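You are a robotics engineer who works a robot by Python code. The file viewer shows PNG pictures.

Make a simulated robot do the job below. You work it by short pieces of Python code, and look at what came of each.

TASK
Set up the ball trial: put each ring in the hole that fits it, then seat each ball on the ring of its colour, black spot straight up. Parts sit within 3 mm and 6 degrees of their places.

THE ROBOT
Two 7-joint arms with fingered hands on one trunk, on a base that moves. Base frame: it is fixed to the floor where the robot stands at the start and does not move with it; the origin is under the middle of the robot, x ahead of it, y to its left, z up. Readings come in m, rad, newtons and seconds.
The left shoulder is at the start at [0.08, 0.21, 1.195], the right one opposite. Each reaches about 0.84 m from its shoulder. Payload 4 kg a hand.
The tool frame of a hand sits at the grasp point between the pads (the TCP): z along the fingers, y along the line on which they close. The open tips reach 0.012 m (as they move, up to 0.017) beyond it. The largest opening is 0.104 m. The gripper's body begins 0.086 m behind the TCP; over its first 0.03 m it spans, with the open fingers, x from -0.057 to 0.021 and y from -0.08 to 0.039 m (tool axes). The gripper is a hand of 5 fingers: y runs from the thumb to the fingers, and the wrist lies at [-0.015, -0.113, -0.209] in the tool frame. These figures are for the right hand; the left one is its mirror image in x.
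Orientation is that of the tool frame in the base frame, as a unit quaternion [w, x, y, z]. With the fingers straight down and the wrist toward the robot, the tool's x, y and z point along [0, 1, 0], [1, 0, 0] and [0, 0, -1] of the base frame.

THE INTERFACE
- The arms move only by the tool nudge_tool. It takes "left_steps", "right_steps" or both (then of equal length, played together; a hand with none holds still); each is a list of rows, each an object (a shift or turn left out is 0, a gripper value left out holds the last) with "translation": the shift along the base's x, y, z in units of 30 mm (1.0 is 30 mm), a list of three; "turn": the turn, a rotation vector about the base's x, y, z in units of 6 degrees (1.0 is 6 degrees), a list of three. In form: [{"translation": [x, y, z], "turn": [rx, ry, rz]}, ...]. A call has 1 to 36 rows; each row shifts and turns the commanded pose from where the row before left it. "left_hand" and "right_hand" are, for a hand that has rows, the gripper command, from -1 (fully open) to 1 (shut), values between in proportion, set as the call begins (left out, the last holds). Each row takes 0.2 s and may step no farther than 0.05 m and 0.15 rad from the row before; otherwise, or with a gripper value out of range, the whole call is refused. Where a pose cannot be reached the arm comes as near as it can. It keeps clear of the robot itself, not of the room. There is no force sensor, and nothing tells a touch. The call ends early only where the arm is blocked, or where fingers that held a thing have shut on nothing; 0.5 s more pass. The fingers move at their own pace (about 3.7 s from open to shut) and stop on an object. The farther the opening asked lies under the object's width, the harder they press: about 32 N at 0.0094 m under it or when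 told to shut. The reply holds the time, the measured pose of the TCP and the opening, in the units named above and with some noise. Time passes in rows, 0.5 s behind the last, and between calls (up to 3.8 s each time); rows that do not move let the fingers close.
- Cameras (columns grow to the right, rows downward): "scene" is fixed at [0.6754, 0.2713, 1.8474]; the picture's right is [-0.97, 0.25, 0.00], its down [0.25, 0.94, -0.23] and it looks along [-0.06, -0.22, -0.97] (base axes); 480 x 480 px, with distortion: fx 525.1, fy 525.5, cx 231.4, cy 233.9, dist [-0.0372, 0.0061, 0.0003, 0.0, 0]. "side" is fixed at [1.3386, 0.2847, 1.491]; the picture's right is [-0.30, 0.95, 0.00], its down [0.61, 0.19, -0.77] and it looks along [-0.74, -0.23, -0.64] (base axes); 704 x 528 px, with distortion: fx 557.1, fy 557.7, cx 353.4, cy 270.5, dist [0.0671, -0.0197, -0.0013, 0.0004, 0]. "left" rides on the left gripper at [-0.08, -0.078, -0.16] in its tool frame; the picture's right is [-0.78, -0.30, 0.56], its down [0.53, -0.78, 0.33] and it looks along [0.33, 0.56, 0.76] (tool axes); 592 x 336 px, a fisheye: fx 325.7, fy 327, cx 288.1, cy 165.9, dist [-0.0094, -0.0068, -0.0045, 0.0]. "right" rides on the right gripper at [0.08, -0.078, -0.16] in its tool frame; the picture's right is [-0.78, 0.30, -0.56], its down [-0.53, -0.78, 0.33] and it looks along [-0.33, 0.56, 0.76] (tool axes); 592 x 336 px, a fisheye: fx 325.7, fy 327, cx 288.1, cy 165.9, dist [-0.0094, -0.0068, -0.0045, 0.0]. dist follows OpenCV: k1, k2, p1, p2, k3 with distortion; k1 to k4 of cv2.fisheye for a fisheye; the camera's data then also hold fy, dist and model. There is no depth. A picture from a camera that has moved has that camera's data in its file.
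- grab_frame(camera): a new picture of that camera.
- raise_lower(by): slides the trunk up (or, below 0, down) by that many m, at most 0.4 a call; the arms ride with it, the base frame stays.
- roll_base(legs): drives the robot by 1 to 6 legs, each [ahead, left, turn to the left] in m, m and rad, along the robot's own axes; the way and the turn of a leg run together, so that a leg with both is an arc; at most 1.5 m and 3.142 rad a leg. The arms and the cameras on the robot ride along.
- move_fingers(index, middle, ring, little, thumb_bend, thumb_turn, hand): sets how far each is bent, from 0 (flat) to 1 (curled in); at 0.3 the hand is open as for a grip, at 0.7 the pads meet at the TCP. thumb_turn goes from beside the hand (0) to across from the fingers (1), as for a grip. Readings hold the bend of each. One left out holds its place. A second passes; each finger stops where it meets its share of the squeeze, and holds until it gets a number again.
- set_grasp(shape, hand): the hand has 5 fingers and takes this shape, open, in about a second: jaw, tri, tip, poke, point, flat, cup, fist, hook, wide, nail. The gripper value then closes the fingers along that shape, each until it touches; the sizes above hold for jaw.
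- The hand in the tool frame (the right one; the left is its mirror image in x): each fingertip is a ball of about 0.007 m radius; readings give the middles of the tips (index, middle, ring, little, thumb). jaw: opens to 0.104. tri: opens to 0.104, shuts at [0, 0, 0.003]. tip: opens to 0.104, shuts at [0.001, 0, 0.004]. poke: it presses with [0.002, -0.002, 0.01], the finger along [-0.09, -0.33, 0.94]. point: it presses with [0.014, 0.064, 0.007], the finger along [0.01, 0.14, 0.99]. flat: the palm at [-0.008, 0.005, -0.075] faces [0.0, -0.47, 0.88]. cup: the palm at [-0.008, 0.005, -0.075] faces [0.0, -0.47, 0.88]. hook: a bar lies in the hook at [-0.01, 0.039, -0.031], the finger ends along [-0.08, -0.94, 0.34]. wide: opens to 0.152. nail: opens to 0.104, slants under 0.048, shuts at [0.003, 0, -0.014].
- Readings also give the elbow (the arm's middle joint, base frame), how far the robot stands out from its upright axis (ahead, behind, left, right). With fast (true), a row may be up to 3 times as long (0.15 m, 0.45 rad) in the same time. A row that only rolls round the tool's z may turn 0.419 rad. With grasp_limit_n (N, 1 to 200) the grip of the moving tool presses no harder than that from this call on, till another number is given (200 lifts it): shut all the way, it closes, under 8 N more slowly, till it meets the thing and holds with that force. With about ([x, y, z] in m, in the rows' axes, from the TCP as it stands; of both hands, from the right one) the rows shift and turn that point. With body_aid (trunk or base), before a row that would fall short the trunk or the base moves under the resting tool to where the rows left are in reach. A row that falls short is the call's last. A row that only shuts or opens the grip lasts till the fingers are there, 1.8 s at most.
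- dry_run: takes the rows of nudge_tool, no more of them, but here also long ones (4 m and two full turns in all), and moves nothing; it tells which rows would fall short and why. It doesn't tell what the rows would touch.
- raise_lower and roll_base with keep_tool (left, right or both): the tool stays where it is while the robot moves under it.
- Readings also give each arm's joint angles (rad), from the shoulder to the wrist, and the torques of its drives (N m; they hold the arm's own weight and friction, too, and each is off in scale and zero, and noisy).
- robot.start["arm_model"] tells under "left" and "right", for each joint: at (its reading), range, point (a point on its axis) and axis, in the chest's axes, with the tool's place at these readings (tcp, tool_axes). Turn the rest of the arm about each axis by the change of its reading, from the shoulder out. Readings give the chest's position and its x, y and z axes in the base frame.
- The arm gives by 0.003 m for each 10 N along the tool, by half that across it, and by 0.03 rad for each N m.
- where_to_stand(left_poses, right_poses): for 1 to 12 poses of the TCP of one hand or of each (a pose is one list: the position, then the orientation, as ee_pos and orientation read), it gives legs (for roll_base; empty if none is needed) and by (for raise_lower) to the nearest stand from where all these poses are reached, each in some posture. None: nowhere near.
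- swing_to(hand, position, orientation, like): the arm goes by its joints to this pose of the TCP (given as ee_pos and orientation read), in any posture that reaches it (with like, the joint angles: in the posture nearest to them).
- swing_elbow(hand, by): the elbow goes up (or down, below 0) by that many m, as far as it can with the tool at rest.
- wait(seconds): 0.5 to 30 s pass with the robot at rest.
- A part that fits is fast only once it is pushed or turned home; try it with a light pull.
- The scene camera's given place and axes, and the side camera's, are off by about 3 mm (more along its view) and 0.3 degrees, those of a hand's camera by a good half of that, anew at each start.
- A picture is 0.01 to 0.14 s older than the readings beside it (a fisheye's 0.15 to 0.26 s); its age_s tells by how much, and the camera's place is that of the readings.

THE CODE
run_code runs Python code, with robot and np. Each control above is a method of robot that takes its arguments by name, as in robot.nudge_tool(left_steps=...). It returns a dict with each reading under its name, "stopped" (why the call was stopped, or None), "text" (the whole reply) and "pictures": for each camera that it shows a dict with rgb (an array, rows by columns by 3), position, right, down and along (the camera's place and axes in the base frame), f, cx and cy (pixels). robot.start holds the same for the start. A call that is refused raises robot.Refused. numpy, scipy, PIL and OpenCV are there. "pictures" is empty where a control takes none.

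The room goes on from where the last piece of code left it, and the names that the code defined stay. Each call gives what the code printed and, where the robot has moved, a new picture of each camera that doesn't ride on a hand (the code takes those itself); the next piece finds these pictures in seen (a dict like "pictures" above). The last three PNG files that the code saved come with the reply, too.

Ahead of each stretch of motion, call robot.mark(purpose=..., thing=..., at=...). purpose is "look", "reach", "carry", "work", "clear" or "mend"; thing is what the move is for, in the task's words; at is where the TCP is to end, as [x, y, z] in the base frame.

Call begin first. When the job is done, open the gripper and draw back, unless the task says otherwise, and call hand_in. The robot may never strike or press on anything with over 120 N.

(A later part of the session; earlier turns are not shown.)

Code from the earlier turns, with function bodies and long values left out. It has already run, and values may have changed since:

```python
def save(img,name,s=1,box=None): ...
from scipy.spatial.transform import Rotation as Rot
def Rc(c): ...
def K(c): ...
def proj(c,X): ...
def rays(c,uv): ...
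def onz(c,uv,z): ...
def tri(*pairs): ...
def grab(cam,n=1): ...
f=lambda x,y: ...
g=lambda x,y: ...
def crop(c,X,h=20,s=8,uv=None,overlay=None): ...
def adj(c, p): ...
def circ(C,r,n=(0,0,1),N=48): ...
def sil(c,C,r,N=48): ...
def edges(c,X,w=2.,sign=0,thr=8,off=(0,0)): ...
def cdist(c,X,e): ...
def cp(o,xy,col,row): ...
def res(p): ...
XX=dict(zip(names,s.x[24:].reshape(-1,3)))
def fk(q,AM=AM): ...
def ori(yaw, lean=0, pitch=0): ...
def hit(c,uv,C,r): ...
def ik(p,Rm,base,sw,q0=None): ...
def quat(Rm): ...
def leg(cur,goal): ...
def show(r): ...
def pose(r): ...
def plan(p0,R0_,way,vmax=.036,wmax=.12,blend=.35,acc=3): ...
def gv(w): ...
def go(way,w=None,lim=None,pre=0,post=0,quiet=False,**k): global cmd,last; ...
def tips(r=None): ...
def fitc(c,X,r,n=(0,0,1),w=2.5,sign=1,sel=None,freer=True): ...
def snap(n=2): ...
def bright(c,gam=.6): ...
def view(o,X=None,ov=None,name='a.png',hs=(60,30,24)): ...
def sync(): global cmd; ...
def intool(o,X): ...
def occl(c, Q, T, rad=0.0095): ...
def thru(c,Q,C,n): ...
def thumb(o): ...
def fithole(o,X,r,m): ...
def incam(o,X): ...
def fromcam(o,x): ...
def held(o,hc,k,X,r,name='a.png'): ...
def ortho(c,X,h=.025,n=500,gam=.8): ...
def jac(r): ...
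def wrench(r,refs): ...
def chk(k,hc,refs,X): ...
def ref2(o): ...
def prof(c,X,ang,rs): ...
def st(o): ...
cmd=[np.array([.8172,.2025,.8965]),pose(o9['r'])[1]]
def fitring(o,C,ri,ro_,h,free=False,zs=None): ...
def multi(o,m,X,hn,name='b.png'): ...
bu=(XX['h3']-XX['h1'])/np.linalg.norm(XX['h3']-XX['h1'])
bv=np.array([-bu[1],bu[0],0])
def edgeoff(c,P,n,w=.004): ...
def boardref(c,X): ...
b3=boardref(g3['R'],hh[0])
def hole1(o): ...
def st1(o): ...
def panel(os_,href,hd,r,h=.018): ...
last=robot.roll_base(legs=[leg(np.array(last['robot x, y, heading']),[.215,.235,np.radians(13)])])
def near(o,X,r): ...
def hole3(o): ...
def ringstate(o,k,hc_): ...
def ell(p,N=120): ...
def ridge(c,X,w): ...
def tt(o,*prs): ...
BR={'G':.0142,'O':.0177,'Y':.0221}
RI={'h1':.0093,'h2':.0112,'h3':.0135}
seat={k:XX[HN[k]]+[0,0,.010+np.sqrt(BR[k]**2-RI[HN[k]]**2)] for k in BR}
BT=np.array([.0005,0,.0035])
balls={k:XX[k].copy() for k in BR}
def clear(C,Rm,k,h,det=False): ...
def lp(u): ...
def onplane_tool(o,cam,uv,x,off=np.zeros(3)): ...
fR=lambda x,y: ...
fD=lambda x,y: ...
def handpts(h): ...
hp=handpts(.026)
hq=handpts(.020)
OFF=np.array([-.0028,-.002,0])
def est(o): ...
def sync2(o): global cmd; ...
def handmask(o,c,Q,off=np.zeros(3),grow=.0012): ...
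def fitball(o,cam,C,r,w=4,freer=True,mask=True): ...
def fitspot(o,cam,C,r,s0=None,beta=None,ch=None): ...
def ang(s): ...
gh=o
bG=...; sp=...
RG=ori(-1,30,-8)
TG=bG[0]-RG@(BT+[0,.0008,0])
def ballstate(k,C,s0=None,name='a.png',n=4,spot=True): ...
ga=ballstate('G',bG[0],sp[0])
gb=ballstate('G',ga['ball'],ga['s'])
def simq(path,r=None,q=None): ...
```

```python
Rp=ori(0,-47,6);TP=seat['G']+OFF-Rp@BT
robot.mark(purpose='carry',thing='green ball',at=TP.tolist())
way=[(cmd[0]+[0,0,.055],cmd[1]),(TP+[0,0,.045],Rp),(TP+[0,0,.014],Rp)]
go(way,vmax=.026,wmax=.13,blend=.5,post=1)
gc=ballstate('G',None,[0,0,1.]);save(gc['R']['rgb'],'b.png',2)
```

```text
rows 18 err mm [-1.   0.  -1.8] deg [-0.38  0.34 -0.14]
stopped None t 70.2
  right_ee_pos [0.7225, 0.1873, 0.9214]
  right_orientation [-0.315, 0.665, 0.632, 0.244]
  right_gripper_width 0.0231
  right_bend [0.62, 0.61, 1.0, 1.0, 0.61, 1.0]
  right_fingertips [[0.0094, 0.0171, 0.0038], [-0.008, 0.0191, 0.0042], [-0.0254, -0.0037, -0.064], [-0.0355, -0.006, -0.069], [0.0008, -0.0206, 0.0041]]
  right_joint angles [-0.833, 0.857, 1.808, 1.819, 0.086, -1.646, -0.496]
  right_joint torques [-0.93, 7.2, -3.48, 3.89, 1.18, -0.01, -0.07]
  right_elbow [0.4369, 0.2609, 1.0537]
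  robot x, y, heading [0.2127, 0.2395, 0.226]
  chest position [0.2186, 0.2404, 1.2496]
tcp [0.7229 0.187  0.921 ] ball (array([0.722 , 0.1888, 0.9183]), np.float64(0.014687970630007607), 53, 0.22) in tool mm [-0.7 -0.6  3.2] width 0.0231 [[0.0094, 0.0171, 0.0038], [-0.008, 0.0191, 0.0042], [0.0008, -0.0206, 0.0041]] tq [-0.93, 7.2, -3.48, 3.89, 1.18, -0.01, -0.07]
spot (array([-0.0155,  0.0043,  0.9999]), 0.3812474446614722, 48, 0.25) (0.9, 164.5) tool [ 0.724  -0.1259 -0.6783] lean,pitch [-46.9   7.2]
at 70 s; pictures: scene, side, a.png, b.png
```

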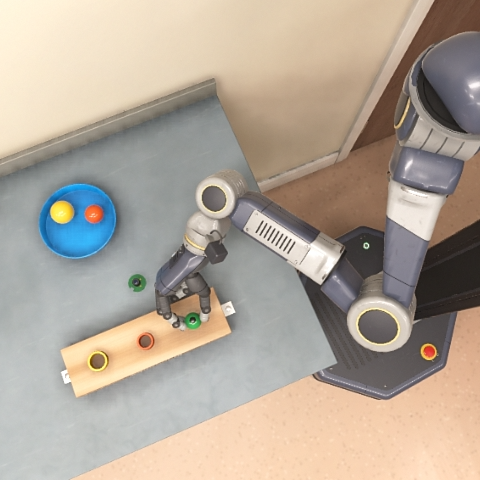

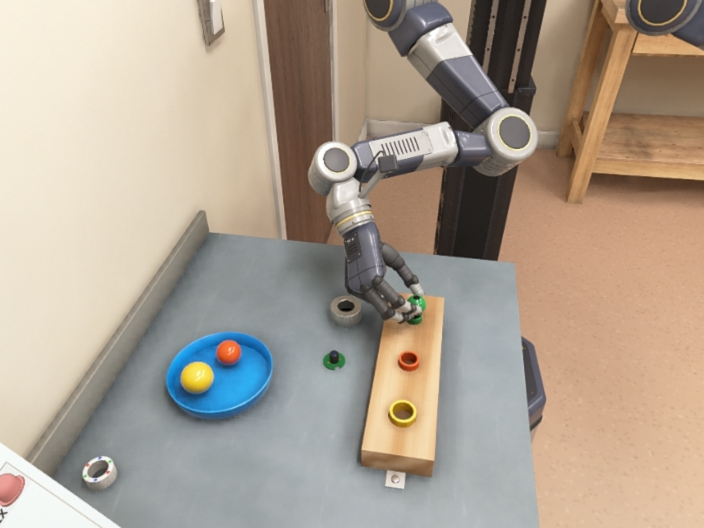

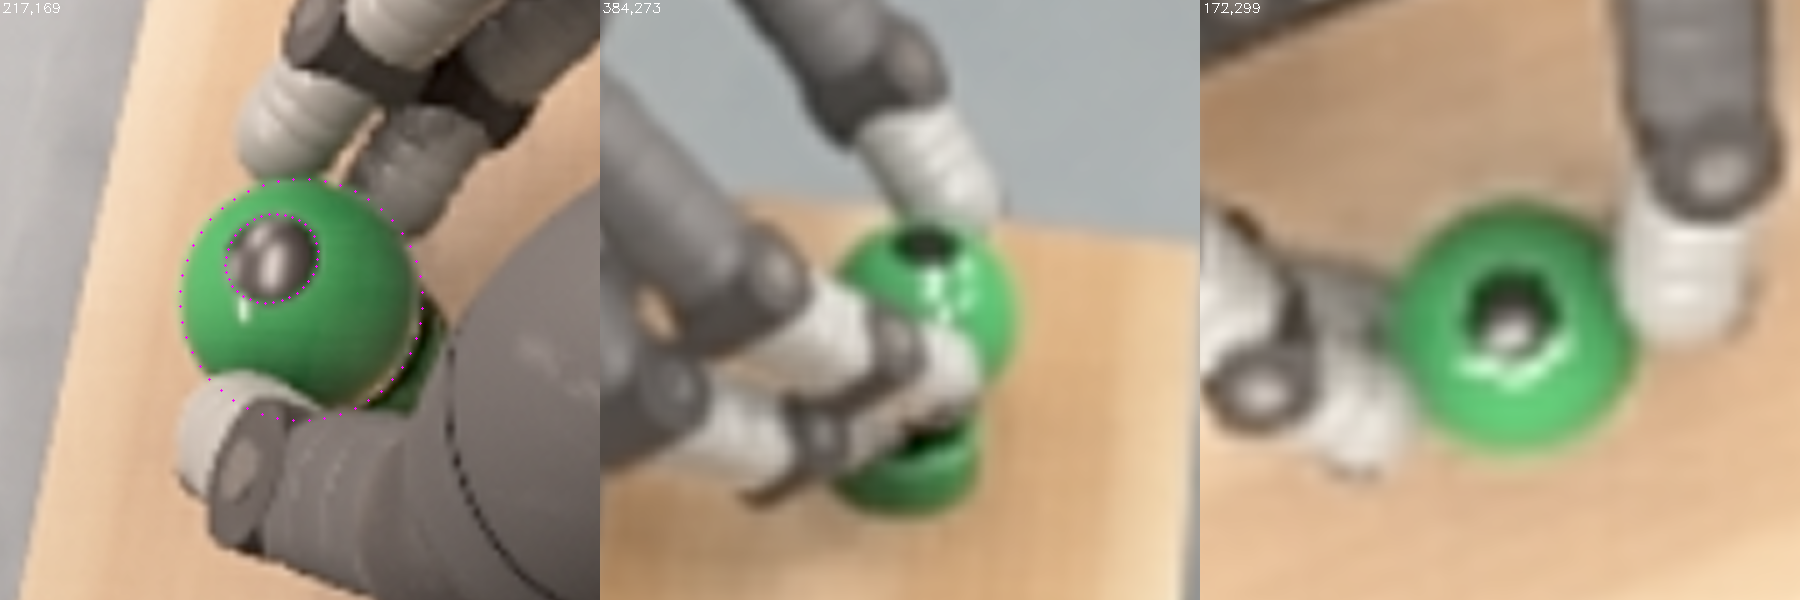

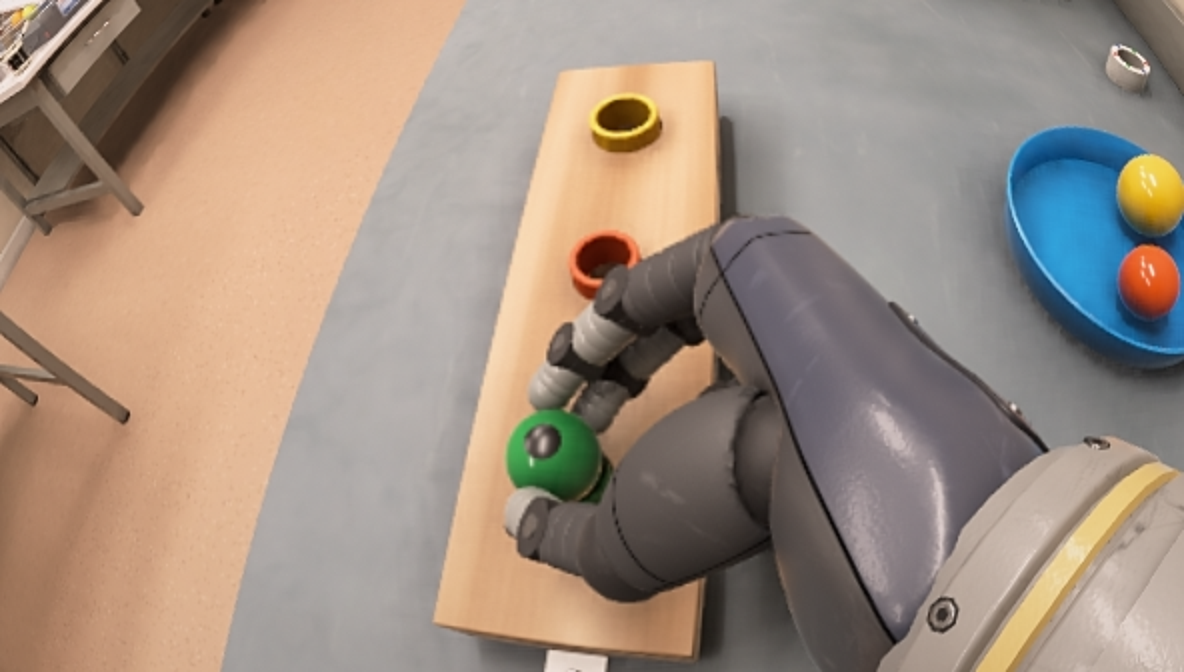

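```python
ringpos={(cam,n):fitc(gh[cam],XX[n]+[0,0,.01],RI[n],w=1.3)[0] for cam in 'SD' for n in RI};print(ringpos)
def colimg(c,k):
    I=c['rgbf'];s=I.sum(2)+30;r_,g_,b_=[I[...,i]/s for i in range(3)]
    v={'G':np.clip(np.minimum(g_-r_,g_-b_),-.03,.18),'O':np.clip(r_-g_,.1,.33),'Y':np.clip(g_-b_,.1,.27)}[k]*800
    d=dict(c);d['rgbf']=np.repeat(v[...,None],3,2);return d
def fixedball(o,k,n,C,name='c.png'):
    out={};ims=[]
    for cam in 'SD':
        b=fitball(o,cam,C,BR[k],w=2.5);out[cam]=b;print(cam,b)
    sh={cam:ringpos[cam,n]-(XX[n]+[0,0,.01]) for cam in 'SD'}
    cs={cam:dict(o[cam],position=o[cam]['position']-sh[cam]) for cam in 'SD'}
    X,e=tri(*[(cs[cam],proj(o[cam],out[cam][0])[0]) for cam in 'SD']);rel=X-XX[n]-[0,0,.01+np.sqrt(BR[k]**2-RI[n]**2)];print('ball - seat mm',rel*1e3,e)
    save(np.hstack([crop(o[cam],out[cam][0],h,300//h,overlay=[sil(o[cam],*out[cam][:2]),circ(out[cam][0]+[0,0,out[cam][1]*np.cos(.385)],out[cam][1]*np.sin(.385),N=20)]) for cam,h in (('S',15),('D',25 if k!='G' else 15))]),name);return rel
rel=fixedball(gc,'G','h1',gc['ball']-OFF)
c=gc['R'];a=fitc(c,XX['h2']+OFF+[0,0,.01],.0112,w=2.5);b=fitc(c,XX['h3']+OFF+[0,0,.01],.0135,w=2.5);print(a,b)
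X=XX['h1']+OFF;bb=boardref(c,X);print(bb,b3);sc=(bb[1]-bb[2])/(b3[1]-b3[2]);Xh=X+bu*(bb[0]-b3[0]*sc)+bv*((bb[1]+bb[2])/2-(b3[1]+b3[2])/2*sc);print(sc,(gc['ball']-Xh)*1e3)
```

```text
{('S', 'h1'): array([0.7267, 0.1919, 0.8965]), ('S', 'h2'): array([0.8154, 0.2049, 0.8965]), ('S', 'h3'): array([0.9041, 0.2176, 0.8965]), ('D', 'h1'): array([0.7257, 0.1922, 0.8965]), ('D', 'h2'): array([0.815 , 0.2047, 0.8965]), ('D', 'h3'): array([0.9038, 0.2174, 0.8965])}
S (array([0.7234, 0.1931, 0.9181]), np.float64(0.014514326210386593), 56, 0.1)
D (array([0.7261, 0.1931, 0.9165]), np.float64(0.014597028589180362), 39, 0.1)
ball - seat mm [-3.0231  0.5791  6.052 ] [array([-0. , -0.1]), array([0.1, 0. ])]
(array([0.8151, 0.2021, 0.8965]), np.float64(0.01117847491048207), 43, 0.1) (array([0.9039, 0.2147, 0.8965]), np.float64(0.013321990834572734), 48, 0.18)
[-0.0547  0.0426 -0.0475] [-0.0573  0.0445 -0.0444]
1.014060742407199 [-5.1294  0.6377 31.8347]
at 70 s; pictures: c.png
```

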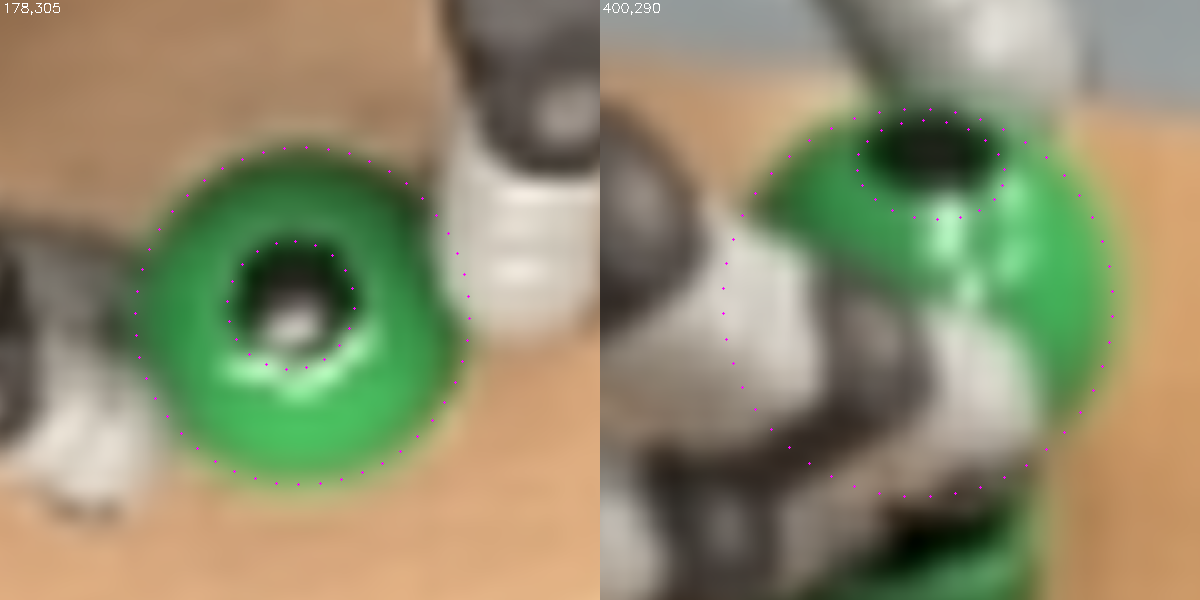

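```python
def upfix(s,f=1):
    ax=np.cross(s,[0,0,1.]);n=np.linalg.norm(ax);return Rot.from_rotvec(ax/max(n,1e-9)*np.arctan2(n,s[2])*f).as_matrix()
def balljog(d,dR=np.eye(3),**k):
    B=cmd[0]+cmd[1]@BT;R2_=dR@cmd[1];k={'vmax':.003,'acc':1,'post':1,'quiet':True,**k};go([(B+d-R2_@BT,R2_)],**k)
sync2(gc);balljog([.0032,-.0007,-.0058],upfix(gc['s']))
gd=ballstate('G',None,[0,0,1.]);rel=fixedball(gd,'G','h1',seat['G']+[0,0,.002]);print(wrench(last,[gc['r']]))
```

```text
rows 5 err mm [1.  1.2 1.1] deg [ 0.25 -0.08 -0.04]
tcp [0.7268 0.1871 0.916 ] ball (array([0.7248, 0.1896, 0.9133]), np.float64(0.014679188040805691), 53, 0.18) in tool mm [-0.5 -1.7  3.8] width 0.0231 [[0.0094, 0.0171, 0.0038], [-0.008, 0.0191, 0.0042], [0.0008, -0.0206, 0.0041]] tq [-0.85, 7.99, -3.34, 3.75, 1.12, -0.16, -0.04]
spot (array([ 0.0014, -0.0081,  1.    ]), 0.3809020874096941, 48, 0.21) (0.5, -80.3) tool [ 0.7217 -0.123  -0.6812] lean,pitch [-46.7   7.1]
S (array([0.727 , 0.1927, 0.9092]), np.float64(0.01451106286072637), 57, 0.09)
D (array([0.7264, 0.1927, 0.9089]), np.float64(0.014450338107443951), 39, 0.11)
ball - seat mm [0.3709 0.6029 1.419 ] [array([-0. , -0.1]), array([ 0.1, -0. ])]
[ 0.4182 -0.3853  0.01   -0.0074 -0.0369  0.0034]
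at 71 s; pictures: scene, side, a.png, c.png
```

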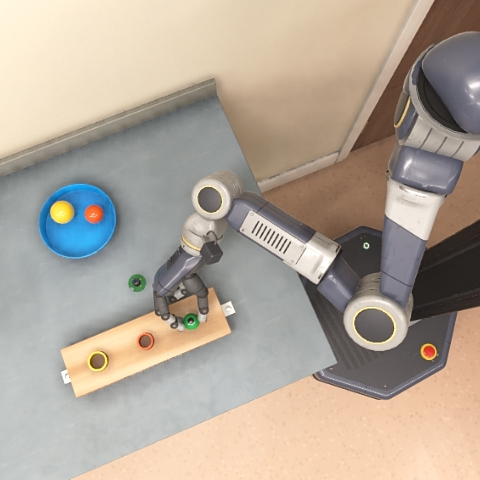

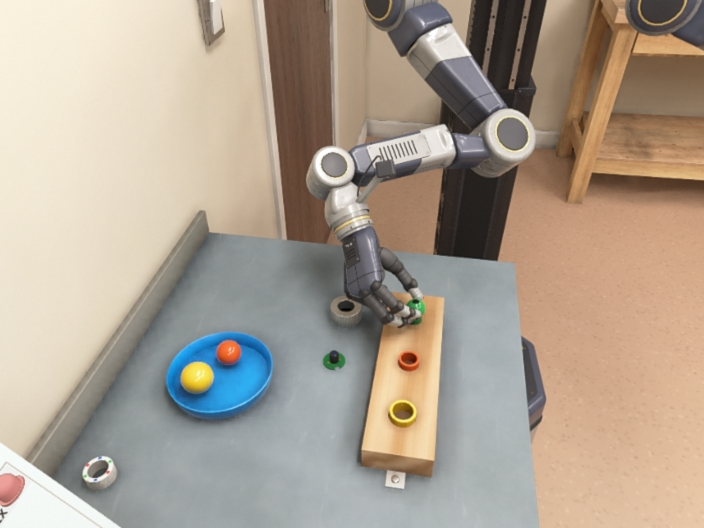

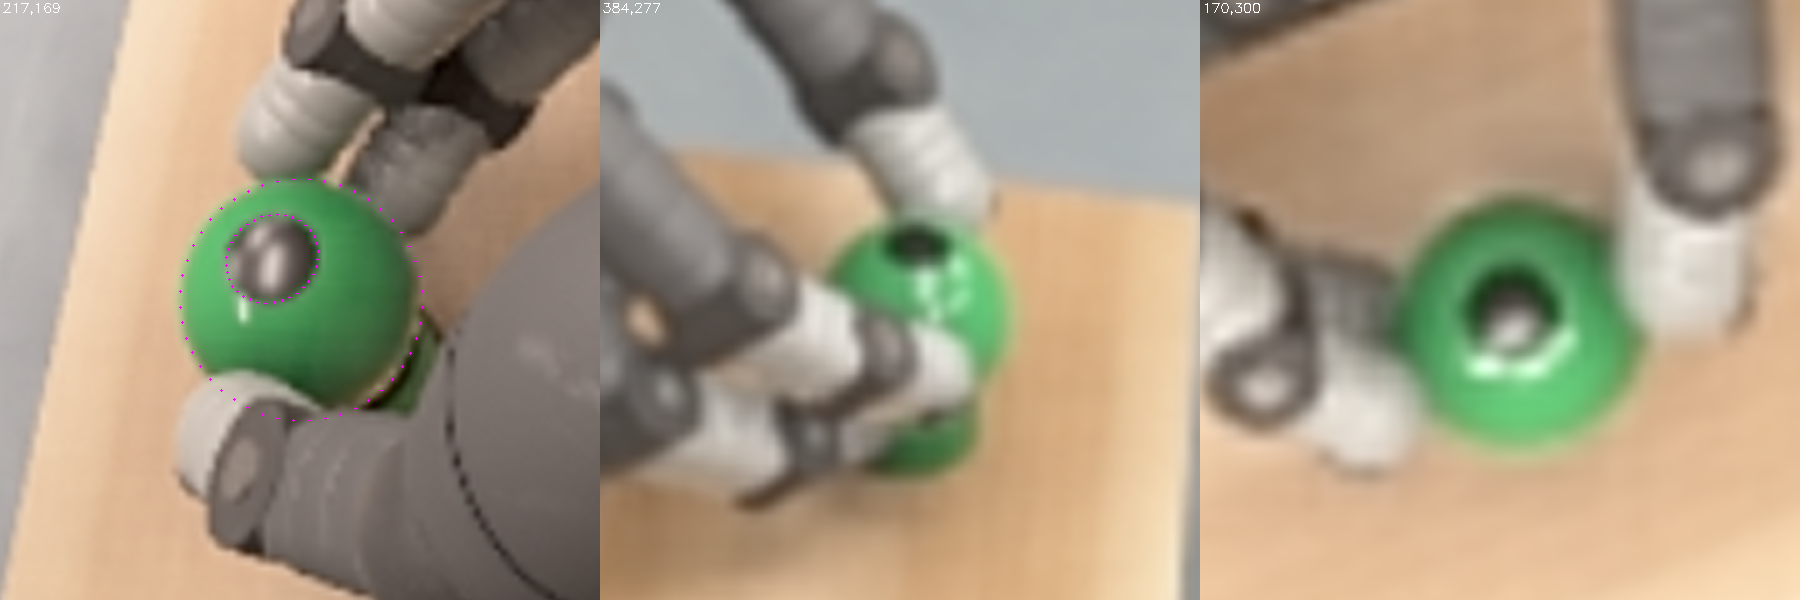

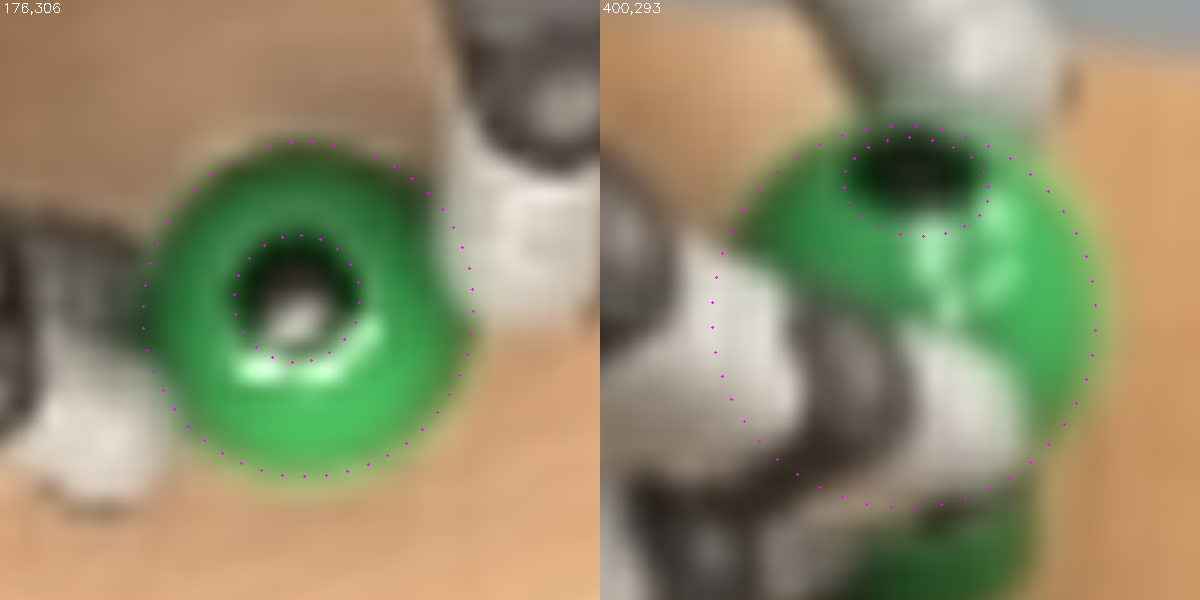

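```python
balljog([-.0004,-.0005,-.0034],vmax=.0015)
ge=ballstate('G',None,[0,0,1.]);rel=fixedball(ge,'G','h1',seat['G']);print(wrench(last,[gc['r'],gd['r']]))
```

```text
rows 5 err mm [0.5 1.2 2.2] deg [ 0.25 -0.08 -0.04]
tcp [0.7253 0.1866 0.9137] ball (array([0.7238, 0.1893, 0.9112]), np.float64(0.014762467202291287), 50, 0.19) in tool mm [-0.1 -1.1  3.8] width 0.024 [[0.0093, 0.0185, 0.0039], [-0.0084, 0.0185, 0.0047], [0.0002, -0.0203, 0.0026]] tq [-0.9, 6.8, -2.66, 3.64, 0.53, -0.09, -0.16]
spot (array([-0.0063, -0.0171,  0.9998]), 0.3830271175226269, 48, 0.18) (1.0, -110.1) tool [ 0.7148 -0.1306 -0.687 ] lean,pitch [-46.1   7.5]
S (array([0.7266, 0.1916, 0.9073]), np.float64(0.014576774106434707), 56, 0.1)
D (array([0.726 , 0.1917, 0.9075]), np.float64(0.014471476114846296), 39, 0.19)
ball - seat mm [-0.0651 -0.4255 -0.0393] [array([-0. , -0.1]), array([ 0.1, -0. ])]
[ 1.0005  0.4972  2.468   0.0091 -0.0007  0.0003]
at 73 s; pictures: scene, side, a.png, c.png
```

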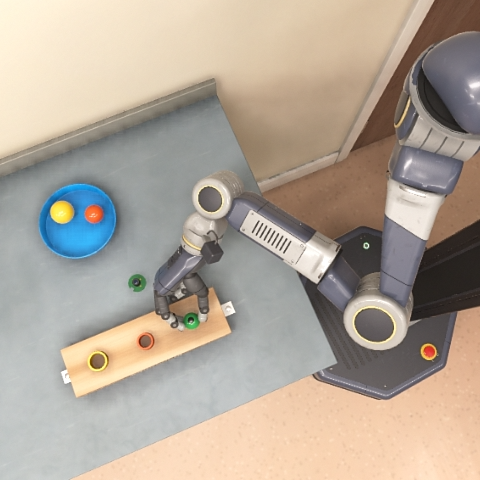

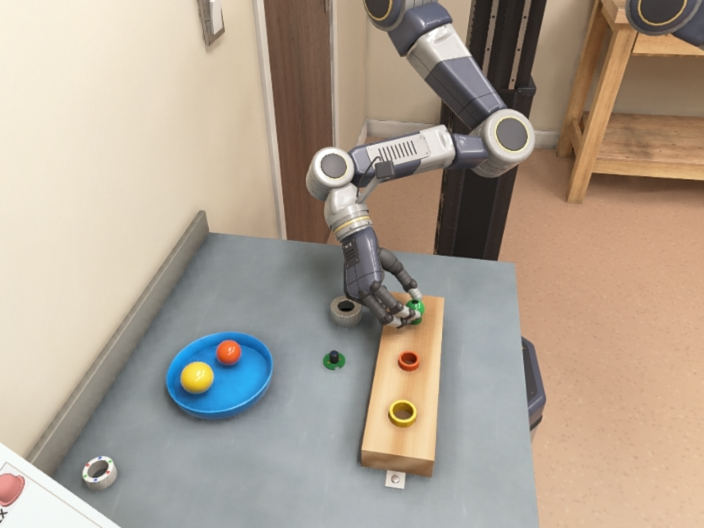

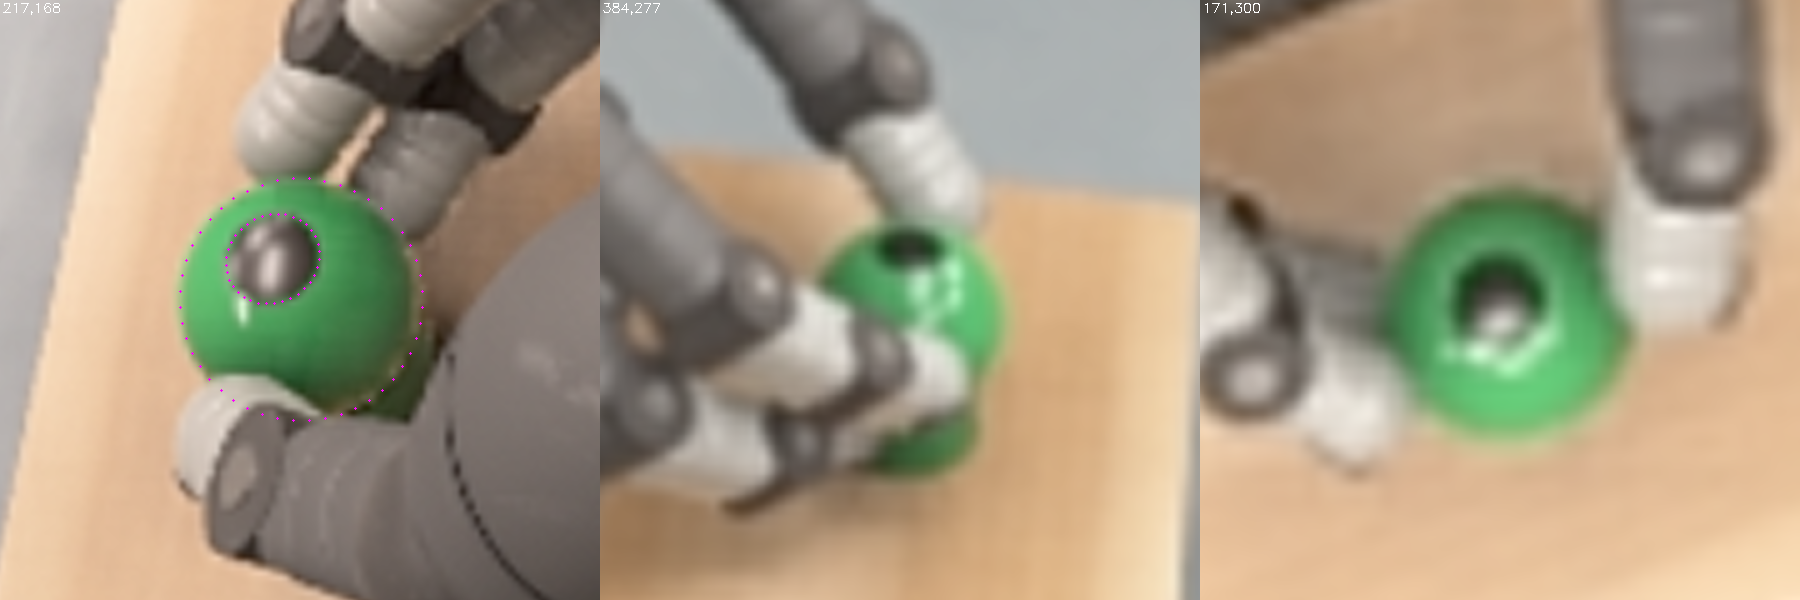

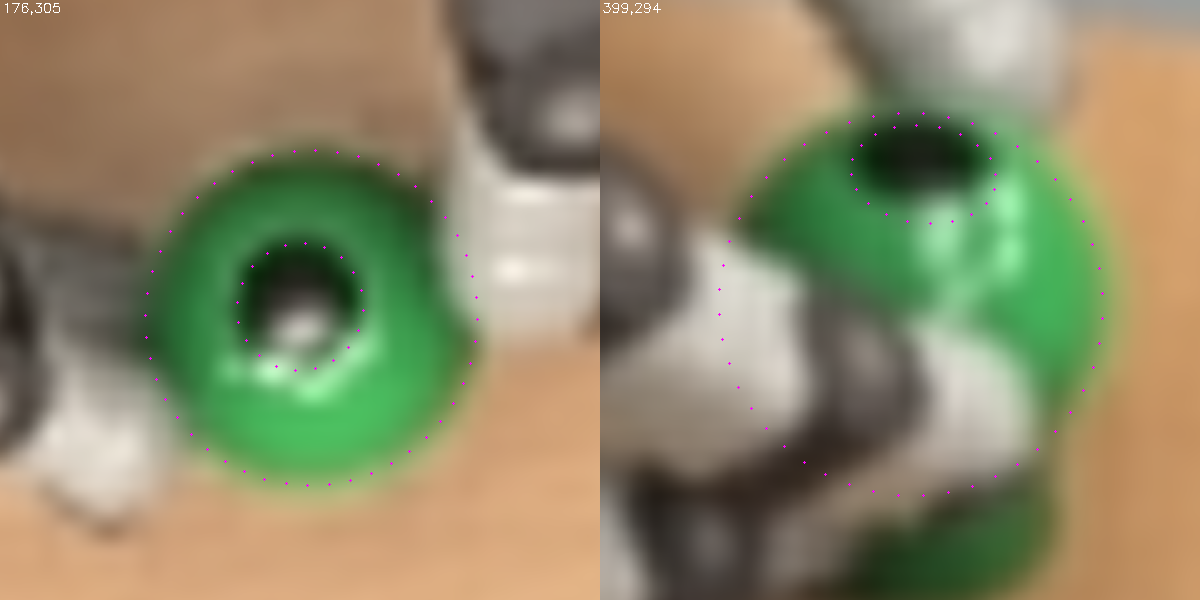

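```python
robot.mark(purpose='clear',thing='green ball',at=(cmd[0]+[0,-.03,.04]).tolist())
balljog([.0002,.0001,.0009],post=0)
go([],w=.046,post=2,quiet=True)
gf=ballstate('G',ge['ball'],[0,0,1.]);rel=fixedball(gf,'G','h1',seat['G']);print(wrench(last,[gc['r'],gd['r']]))
```

```text
rows 1 err mm [0.7 0.4 2.3] deg [ 0.22  0.09 -0.05]
rows 2 err mm [0.8 0.7 2.4] deg [ 0.25 -0.08 -0.04]
tcp [0.7256 0.1868 0.9142] ball (array([0.7232, 0.1897, 0.9112]), np.float64(0.014590283407043688), 70, 0.18) in tool mm [-0.4 -2.1  4.4] width 0.0456 [[0.0092, 0.0311, 0.0038], [-0.009, 0.0306, 0.004], [0.0003, -0.0313, 0.0031]] tq [-1.1, 7.56, -3.27, 3.98, 1.17, -0.09, -0.07]
spot (array([-0.02  , -0.0026,  0.9998]), 0.3882921430464801, 48, 0.22) (1.2, -172.7) tool [ 0.7234 -0.1443 -0.6752] lean,pitch [-47.    8.3]
S (array([0.726 , 0.1918, 0.9073]), np.float64(0.014526311344691907), 72, 0.09)
D (array([0.7253, 0.192 , 0.9082]), np.float64(0.0143233434662327), 55, 0.08)
ball - seat mm [-0.6653 -0.1434  0.7392] [array([-0. , -0.1]), array([ 0.1, -0. ])]
[ 0.1469  0.1102 -0.1697  0.005   0.0177 -0.0003]
at 75 s; pictures: scene, side, a.png, c.png
```

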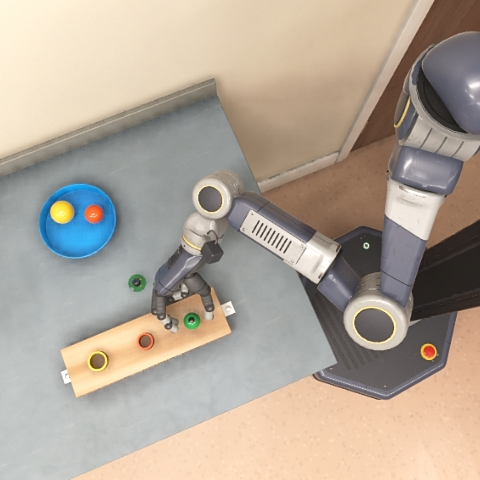

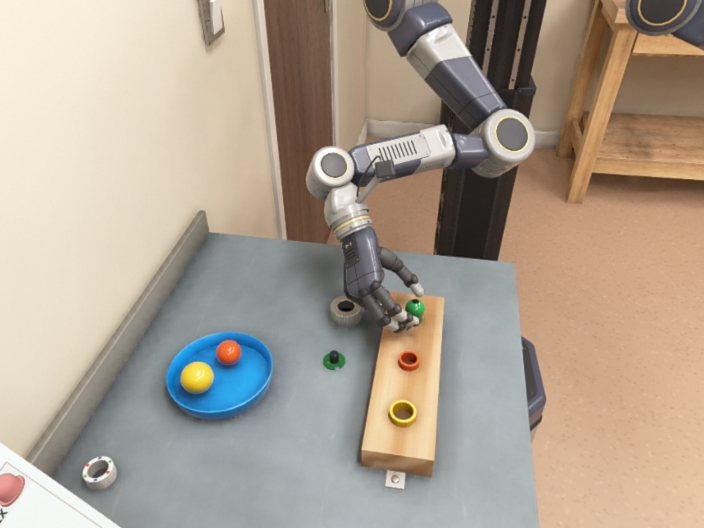

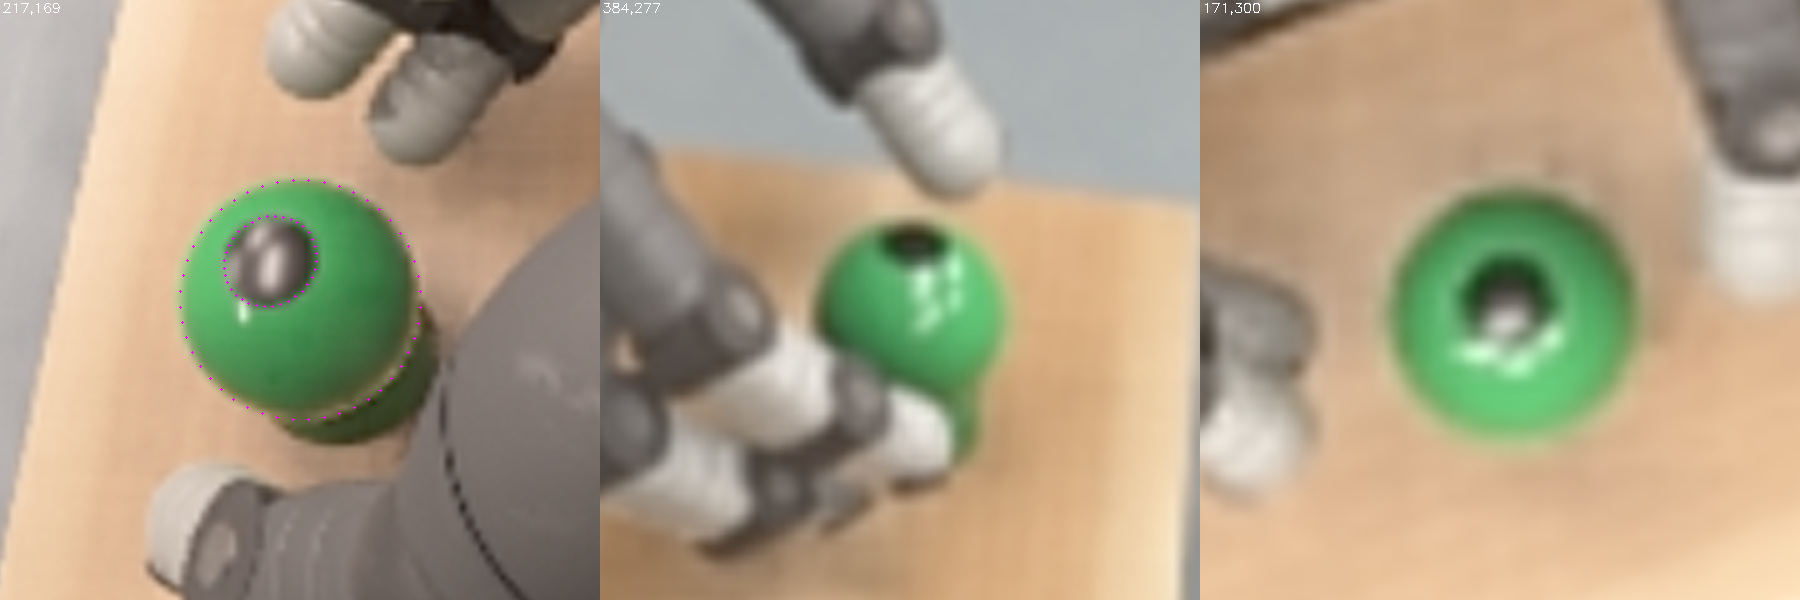

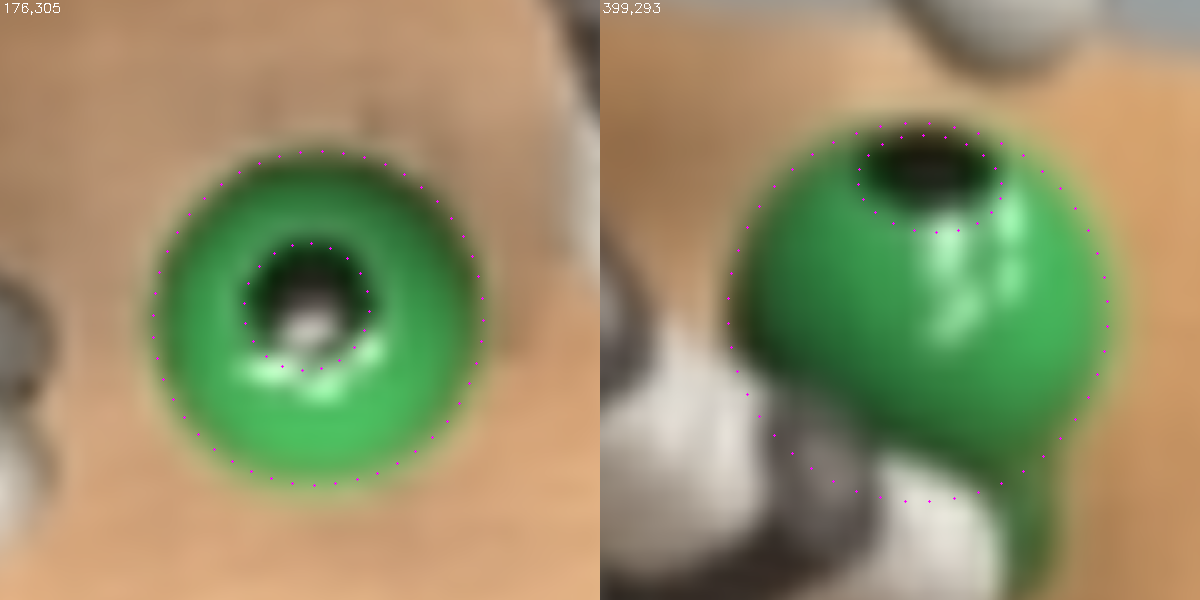

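```python
gf2=snap(12)
def lin(c): return (c['rgbf']/255)**2.2
ims=[]
for cam,C,h in (('R',gf['ball'],30),('D',seat['G'],12),('S',seat['G'],12)):
    c=gf2[cam];b=fitball(gf2,cam,C,.0144,w=2);sp=fitspot(gf2,cam,b[0],b[1],[0,0,1.]);sp2=fitspot(gf2,cam,b[0],b[1],[0,0,1.],beta=.385);print(cam,b,sp[:4],ang(sp[0]),ang(sp2[0]))
    I=lin(c);d=dict(c);d['rgb']=np.repeat(np.clip((I[...,1]-I[...,0])*500+40,0,255)[...,None],3,2).astype(np.uint8)
    ov=[sil(c,*b[:2]),circ(b[0]+[0,0,b[1]*np.cos(.385)],b[1]*np.sin(.385),N=20)]
    ims.append(np.vstack([crop(c,b[0],h,240//h),crop(d,b[0],h,240//h,overlay=ov)]))
save(np.hstack(ims),'a.png')
balls['G']=seat['G'].copy()
save(np.hstack([crop(bright(gb['R'],.5),balls['Y']+OFF,50,7),crop(bright(ga['R'],.5),balls['Y']+OFF,50,7)]),'b.png')
for k,hh_ in (('O',.031),('Y',.0355)):
    hp=handpts(hh_);bs=dict(balls)
    if k=='Y': balls['O']=seat['O']
    for yaw in (50,65,80,90):
        for lean in (40,48,55):
            print(k,yaw,lean,clear(balls[k],ori(yaw,lean,0),k,hp,True))
    balls=bs
```

```text
R (array([0.7232, 0.1897, 0.9111]), np.float64(0.01459385414178327), 70, 0.18) (array([-0.0194, -0.0016,  0.9998]), 0.3882921948265939, 48, 0.2) (1.1, -175.3) (1.2, -175.1)
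D (array([0.7253, 0.192 , 0.9081]), np.float64(0.01435331724003441), 55, 0.09) (array([-0.1169, -0.0286,  0.9927]), 0.38189597741816156, 43, 0.11) (6.9, -166.2) (7.1, -165.7)
S (array([0.726 , 0.1918, 0.9073]), np.float64(0.014523452015469203), 72, 0.1) (array([-0.0229, -0.0107,  0.9997]), 0.3832534554790721, 48, 0.1) (1.4, -155.0) (1.4, -154.6)
O 50 40 [(-1.7, 'rim', 6), (4.9, 'floor', 0), (9.5, 'table', 0), (20.2, 'Y', 3), (117.5, 'wall', 6)]
O 50 48 [(-2.8, 'rim', 6), (4.1, 'floor', 0), (8.7, 'table', 0), (21.1, 'Y', 3), (117.5, 'wall', 6)]
O 50 55 [(-3.8, 'rim', 6), (3.5, 'floor', 0), (8.1, 'table', 0), (22.0, 'Y', 3), (117.6, 'wall', 6)]
O 65 40 [(0.4, 'rim', 6), (4.9, 'floor', 0), (9.5, 'table', 0), (28.5, 'Y', 3), (82.6, 'wall', 19)]
O 65 48 [(-1.0, 'rim', 6), (4.1, 'floor', 0), (8.7, 'table', 0), (29.3, 'Y', 3), (95.1, 'wall', 19)]
O 65 55 [(-2.4, 'rim', 6), (3.5, 'floor', 0), (8.1, 'table', 0), (30.2, 'Y', 3), (104.7, 'wall', 19)]
O 80 40 [(3.0, 'rim', 6), (4.9, 'floor', 0), (9.5, 'table', 0), (34.7, 'Y', 6), (40.5, 'wall', 19)]
O 80 48 [(1.3, 'rim', 6), (4.1, 'floor', 0), (8.7, 'table', 0), (34.8, 'Y', 6), (47.6, 'wall', 19)]
O 80 55 [(-1.4, 'rim', 1), (3.5, 'floor', 0), (8.1, 'table', 0), (34.9, 'Y', 6), (53.1, 'wall', 19)]
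O 90 40 [(2.8, 'rim', 1), (4.9, 'floor', 0), (9.5, 'table', 0), (14.9, 'wall', 19), (14.9, 'wall', 19)]
O 90 48 [(-0.4, 'rim', 1), (4.1, 'floor', 0), (8.7, 'table', 0), (18.1, 'wall', 19), (18.1, 'wall', 19)]
O 90 55 [(-3.4, 'rim', 1), (3.5, 'floor', 0), (8.1, 'table', 0), (20.6, 'wall', 19), (20.6, 'wall', 19)]
Y 50 40 [(8.8, 'floor', 0), (13.3, 'rim', 6), (13.4, 'table', 0), (86.8, 'grey', 20), (88.5, 'wall', 6)]
Y 50 48 [(8.0, 'floor', 0), (12.6, 'table', 0), (13.4, 'rim', 6), (64.8, 'grey', 20), (88.6, 'wall', 6)]
Y 50 55 [(7.4, 'floor', 0), (12.0, 'table', 0), (13.5, 'rim', 6), (49.6, 'grey', 20), (88.7, 'wall', 6)]
Y 65 40 [(7.7, 'rim', 6), (8.8, 'floor', 0), (13.4, 'table', 0), (56.7, 'wall', 19), (56.7, 'wall', 19)]
Y 65 48 [(7.7, 'rim', 6), (8.0, 'floor', 0), (12.6, 'table', 0), (69.1, 'wall', 19), (69.1, 'wall', 19)]
Y 65 55 [(7.4, 'floor', 0), (7.8, 'rim', 6), (12.0, 'table', 0), (78.8, 'wall', 19), (78.8, 'wall', 19)]
Y 80 40 [(3.0, 'rim', 6), (8.8, 'floor', 0), (13.4, 'table', 0), (14.6, 'wall', 19), (14.6, 'wall', 19)]
Y 80 48 [(3.0, 'rim', 6), (8.0, 'floor', 0), (12.6, 'table', 0), (21.7, 'wall', 19), (21.7, 'wall', 19)]
Y 80 55 [(3.1, 'rim', 6), (7.4, 'floor', 0), (12.0, 'table', 0), (27.1, 'wall', 19), (27.1, 'wall', 19)]
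Y 90 40 [(-11.1, 'wall', 19), (0.4, 'rim', 6), (8.8, 'floor', 0), (13.4, 'table', 0), (-11.1, 'wall', 19)]
Y 90 48 [(-7.8, 'wall', 19), (0.5, 'rim', 6), (8.0, 'floor', 0), (12.6, 'table', 0), (-7.8, 'wall', 19)]
Y 90 55 [(-5.4, 'wall', 19), (0.5, 'rim', 6), (7.4, 'floor', 0), (12.0, 'table', 0), (-5.4, 'wall', 19)]
at 75 s; pictures: a.png, b.png
```

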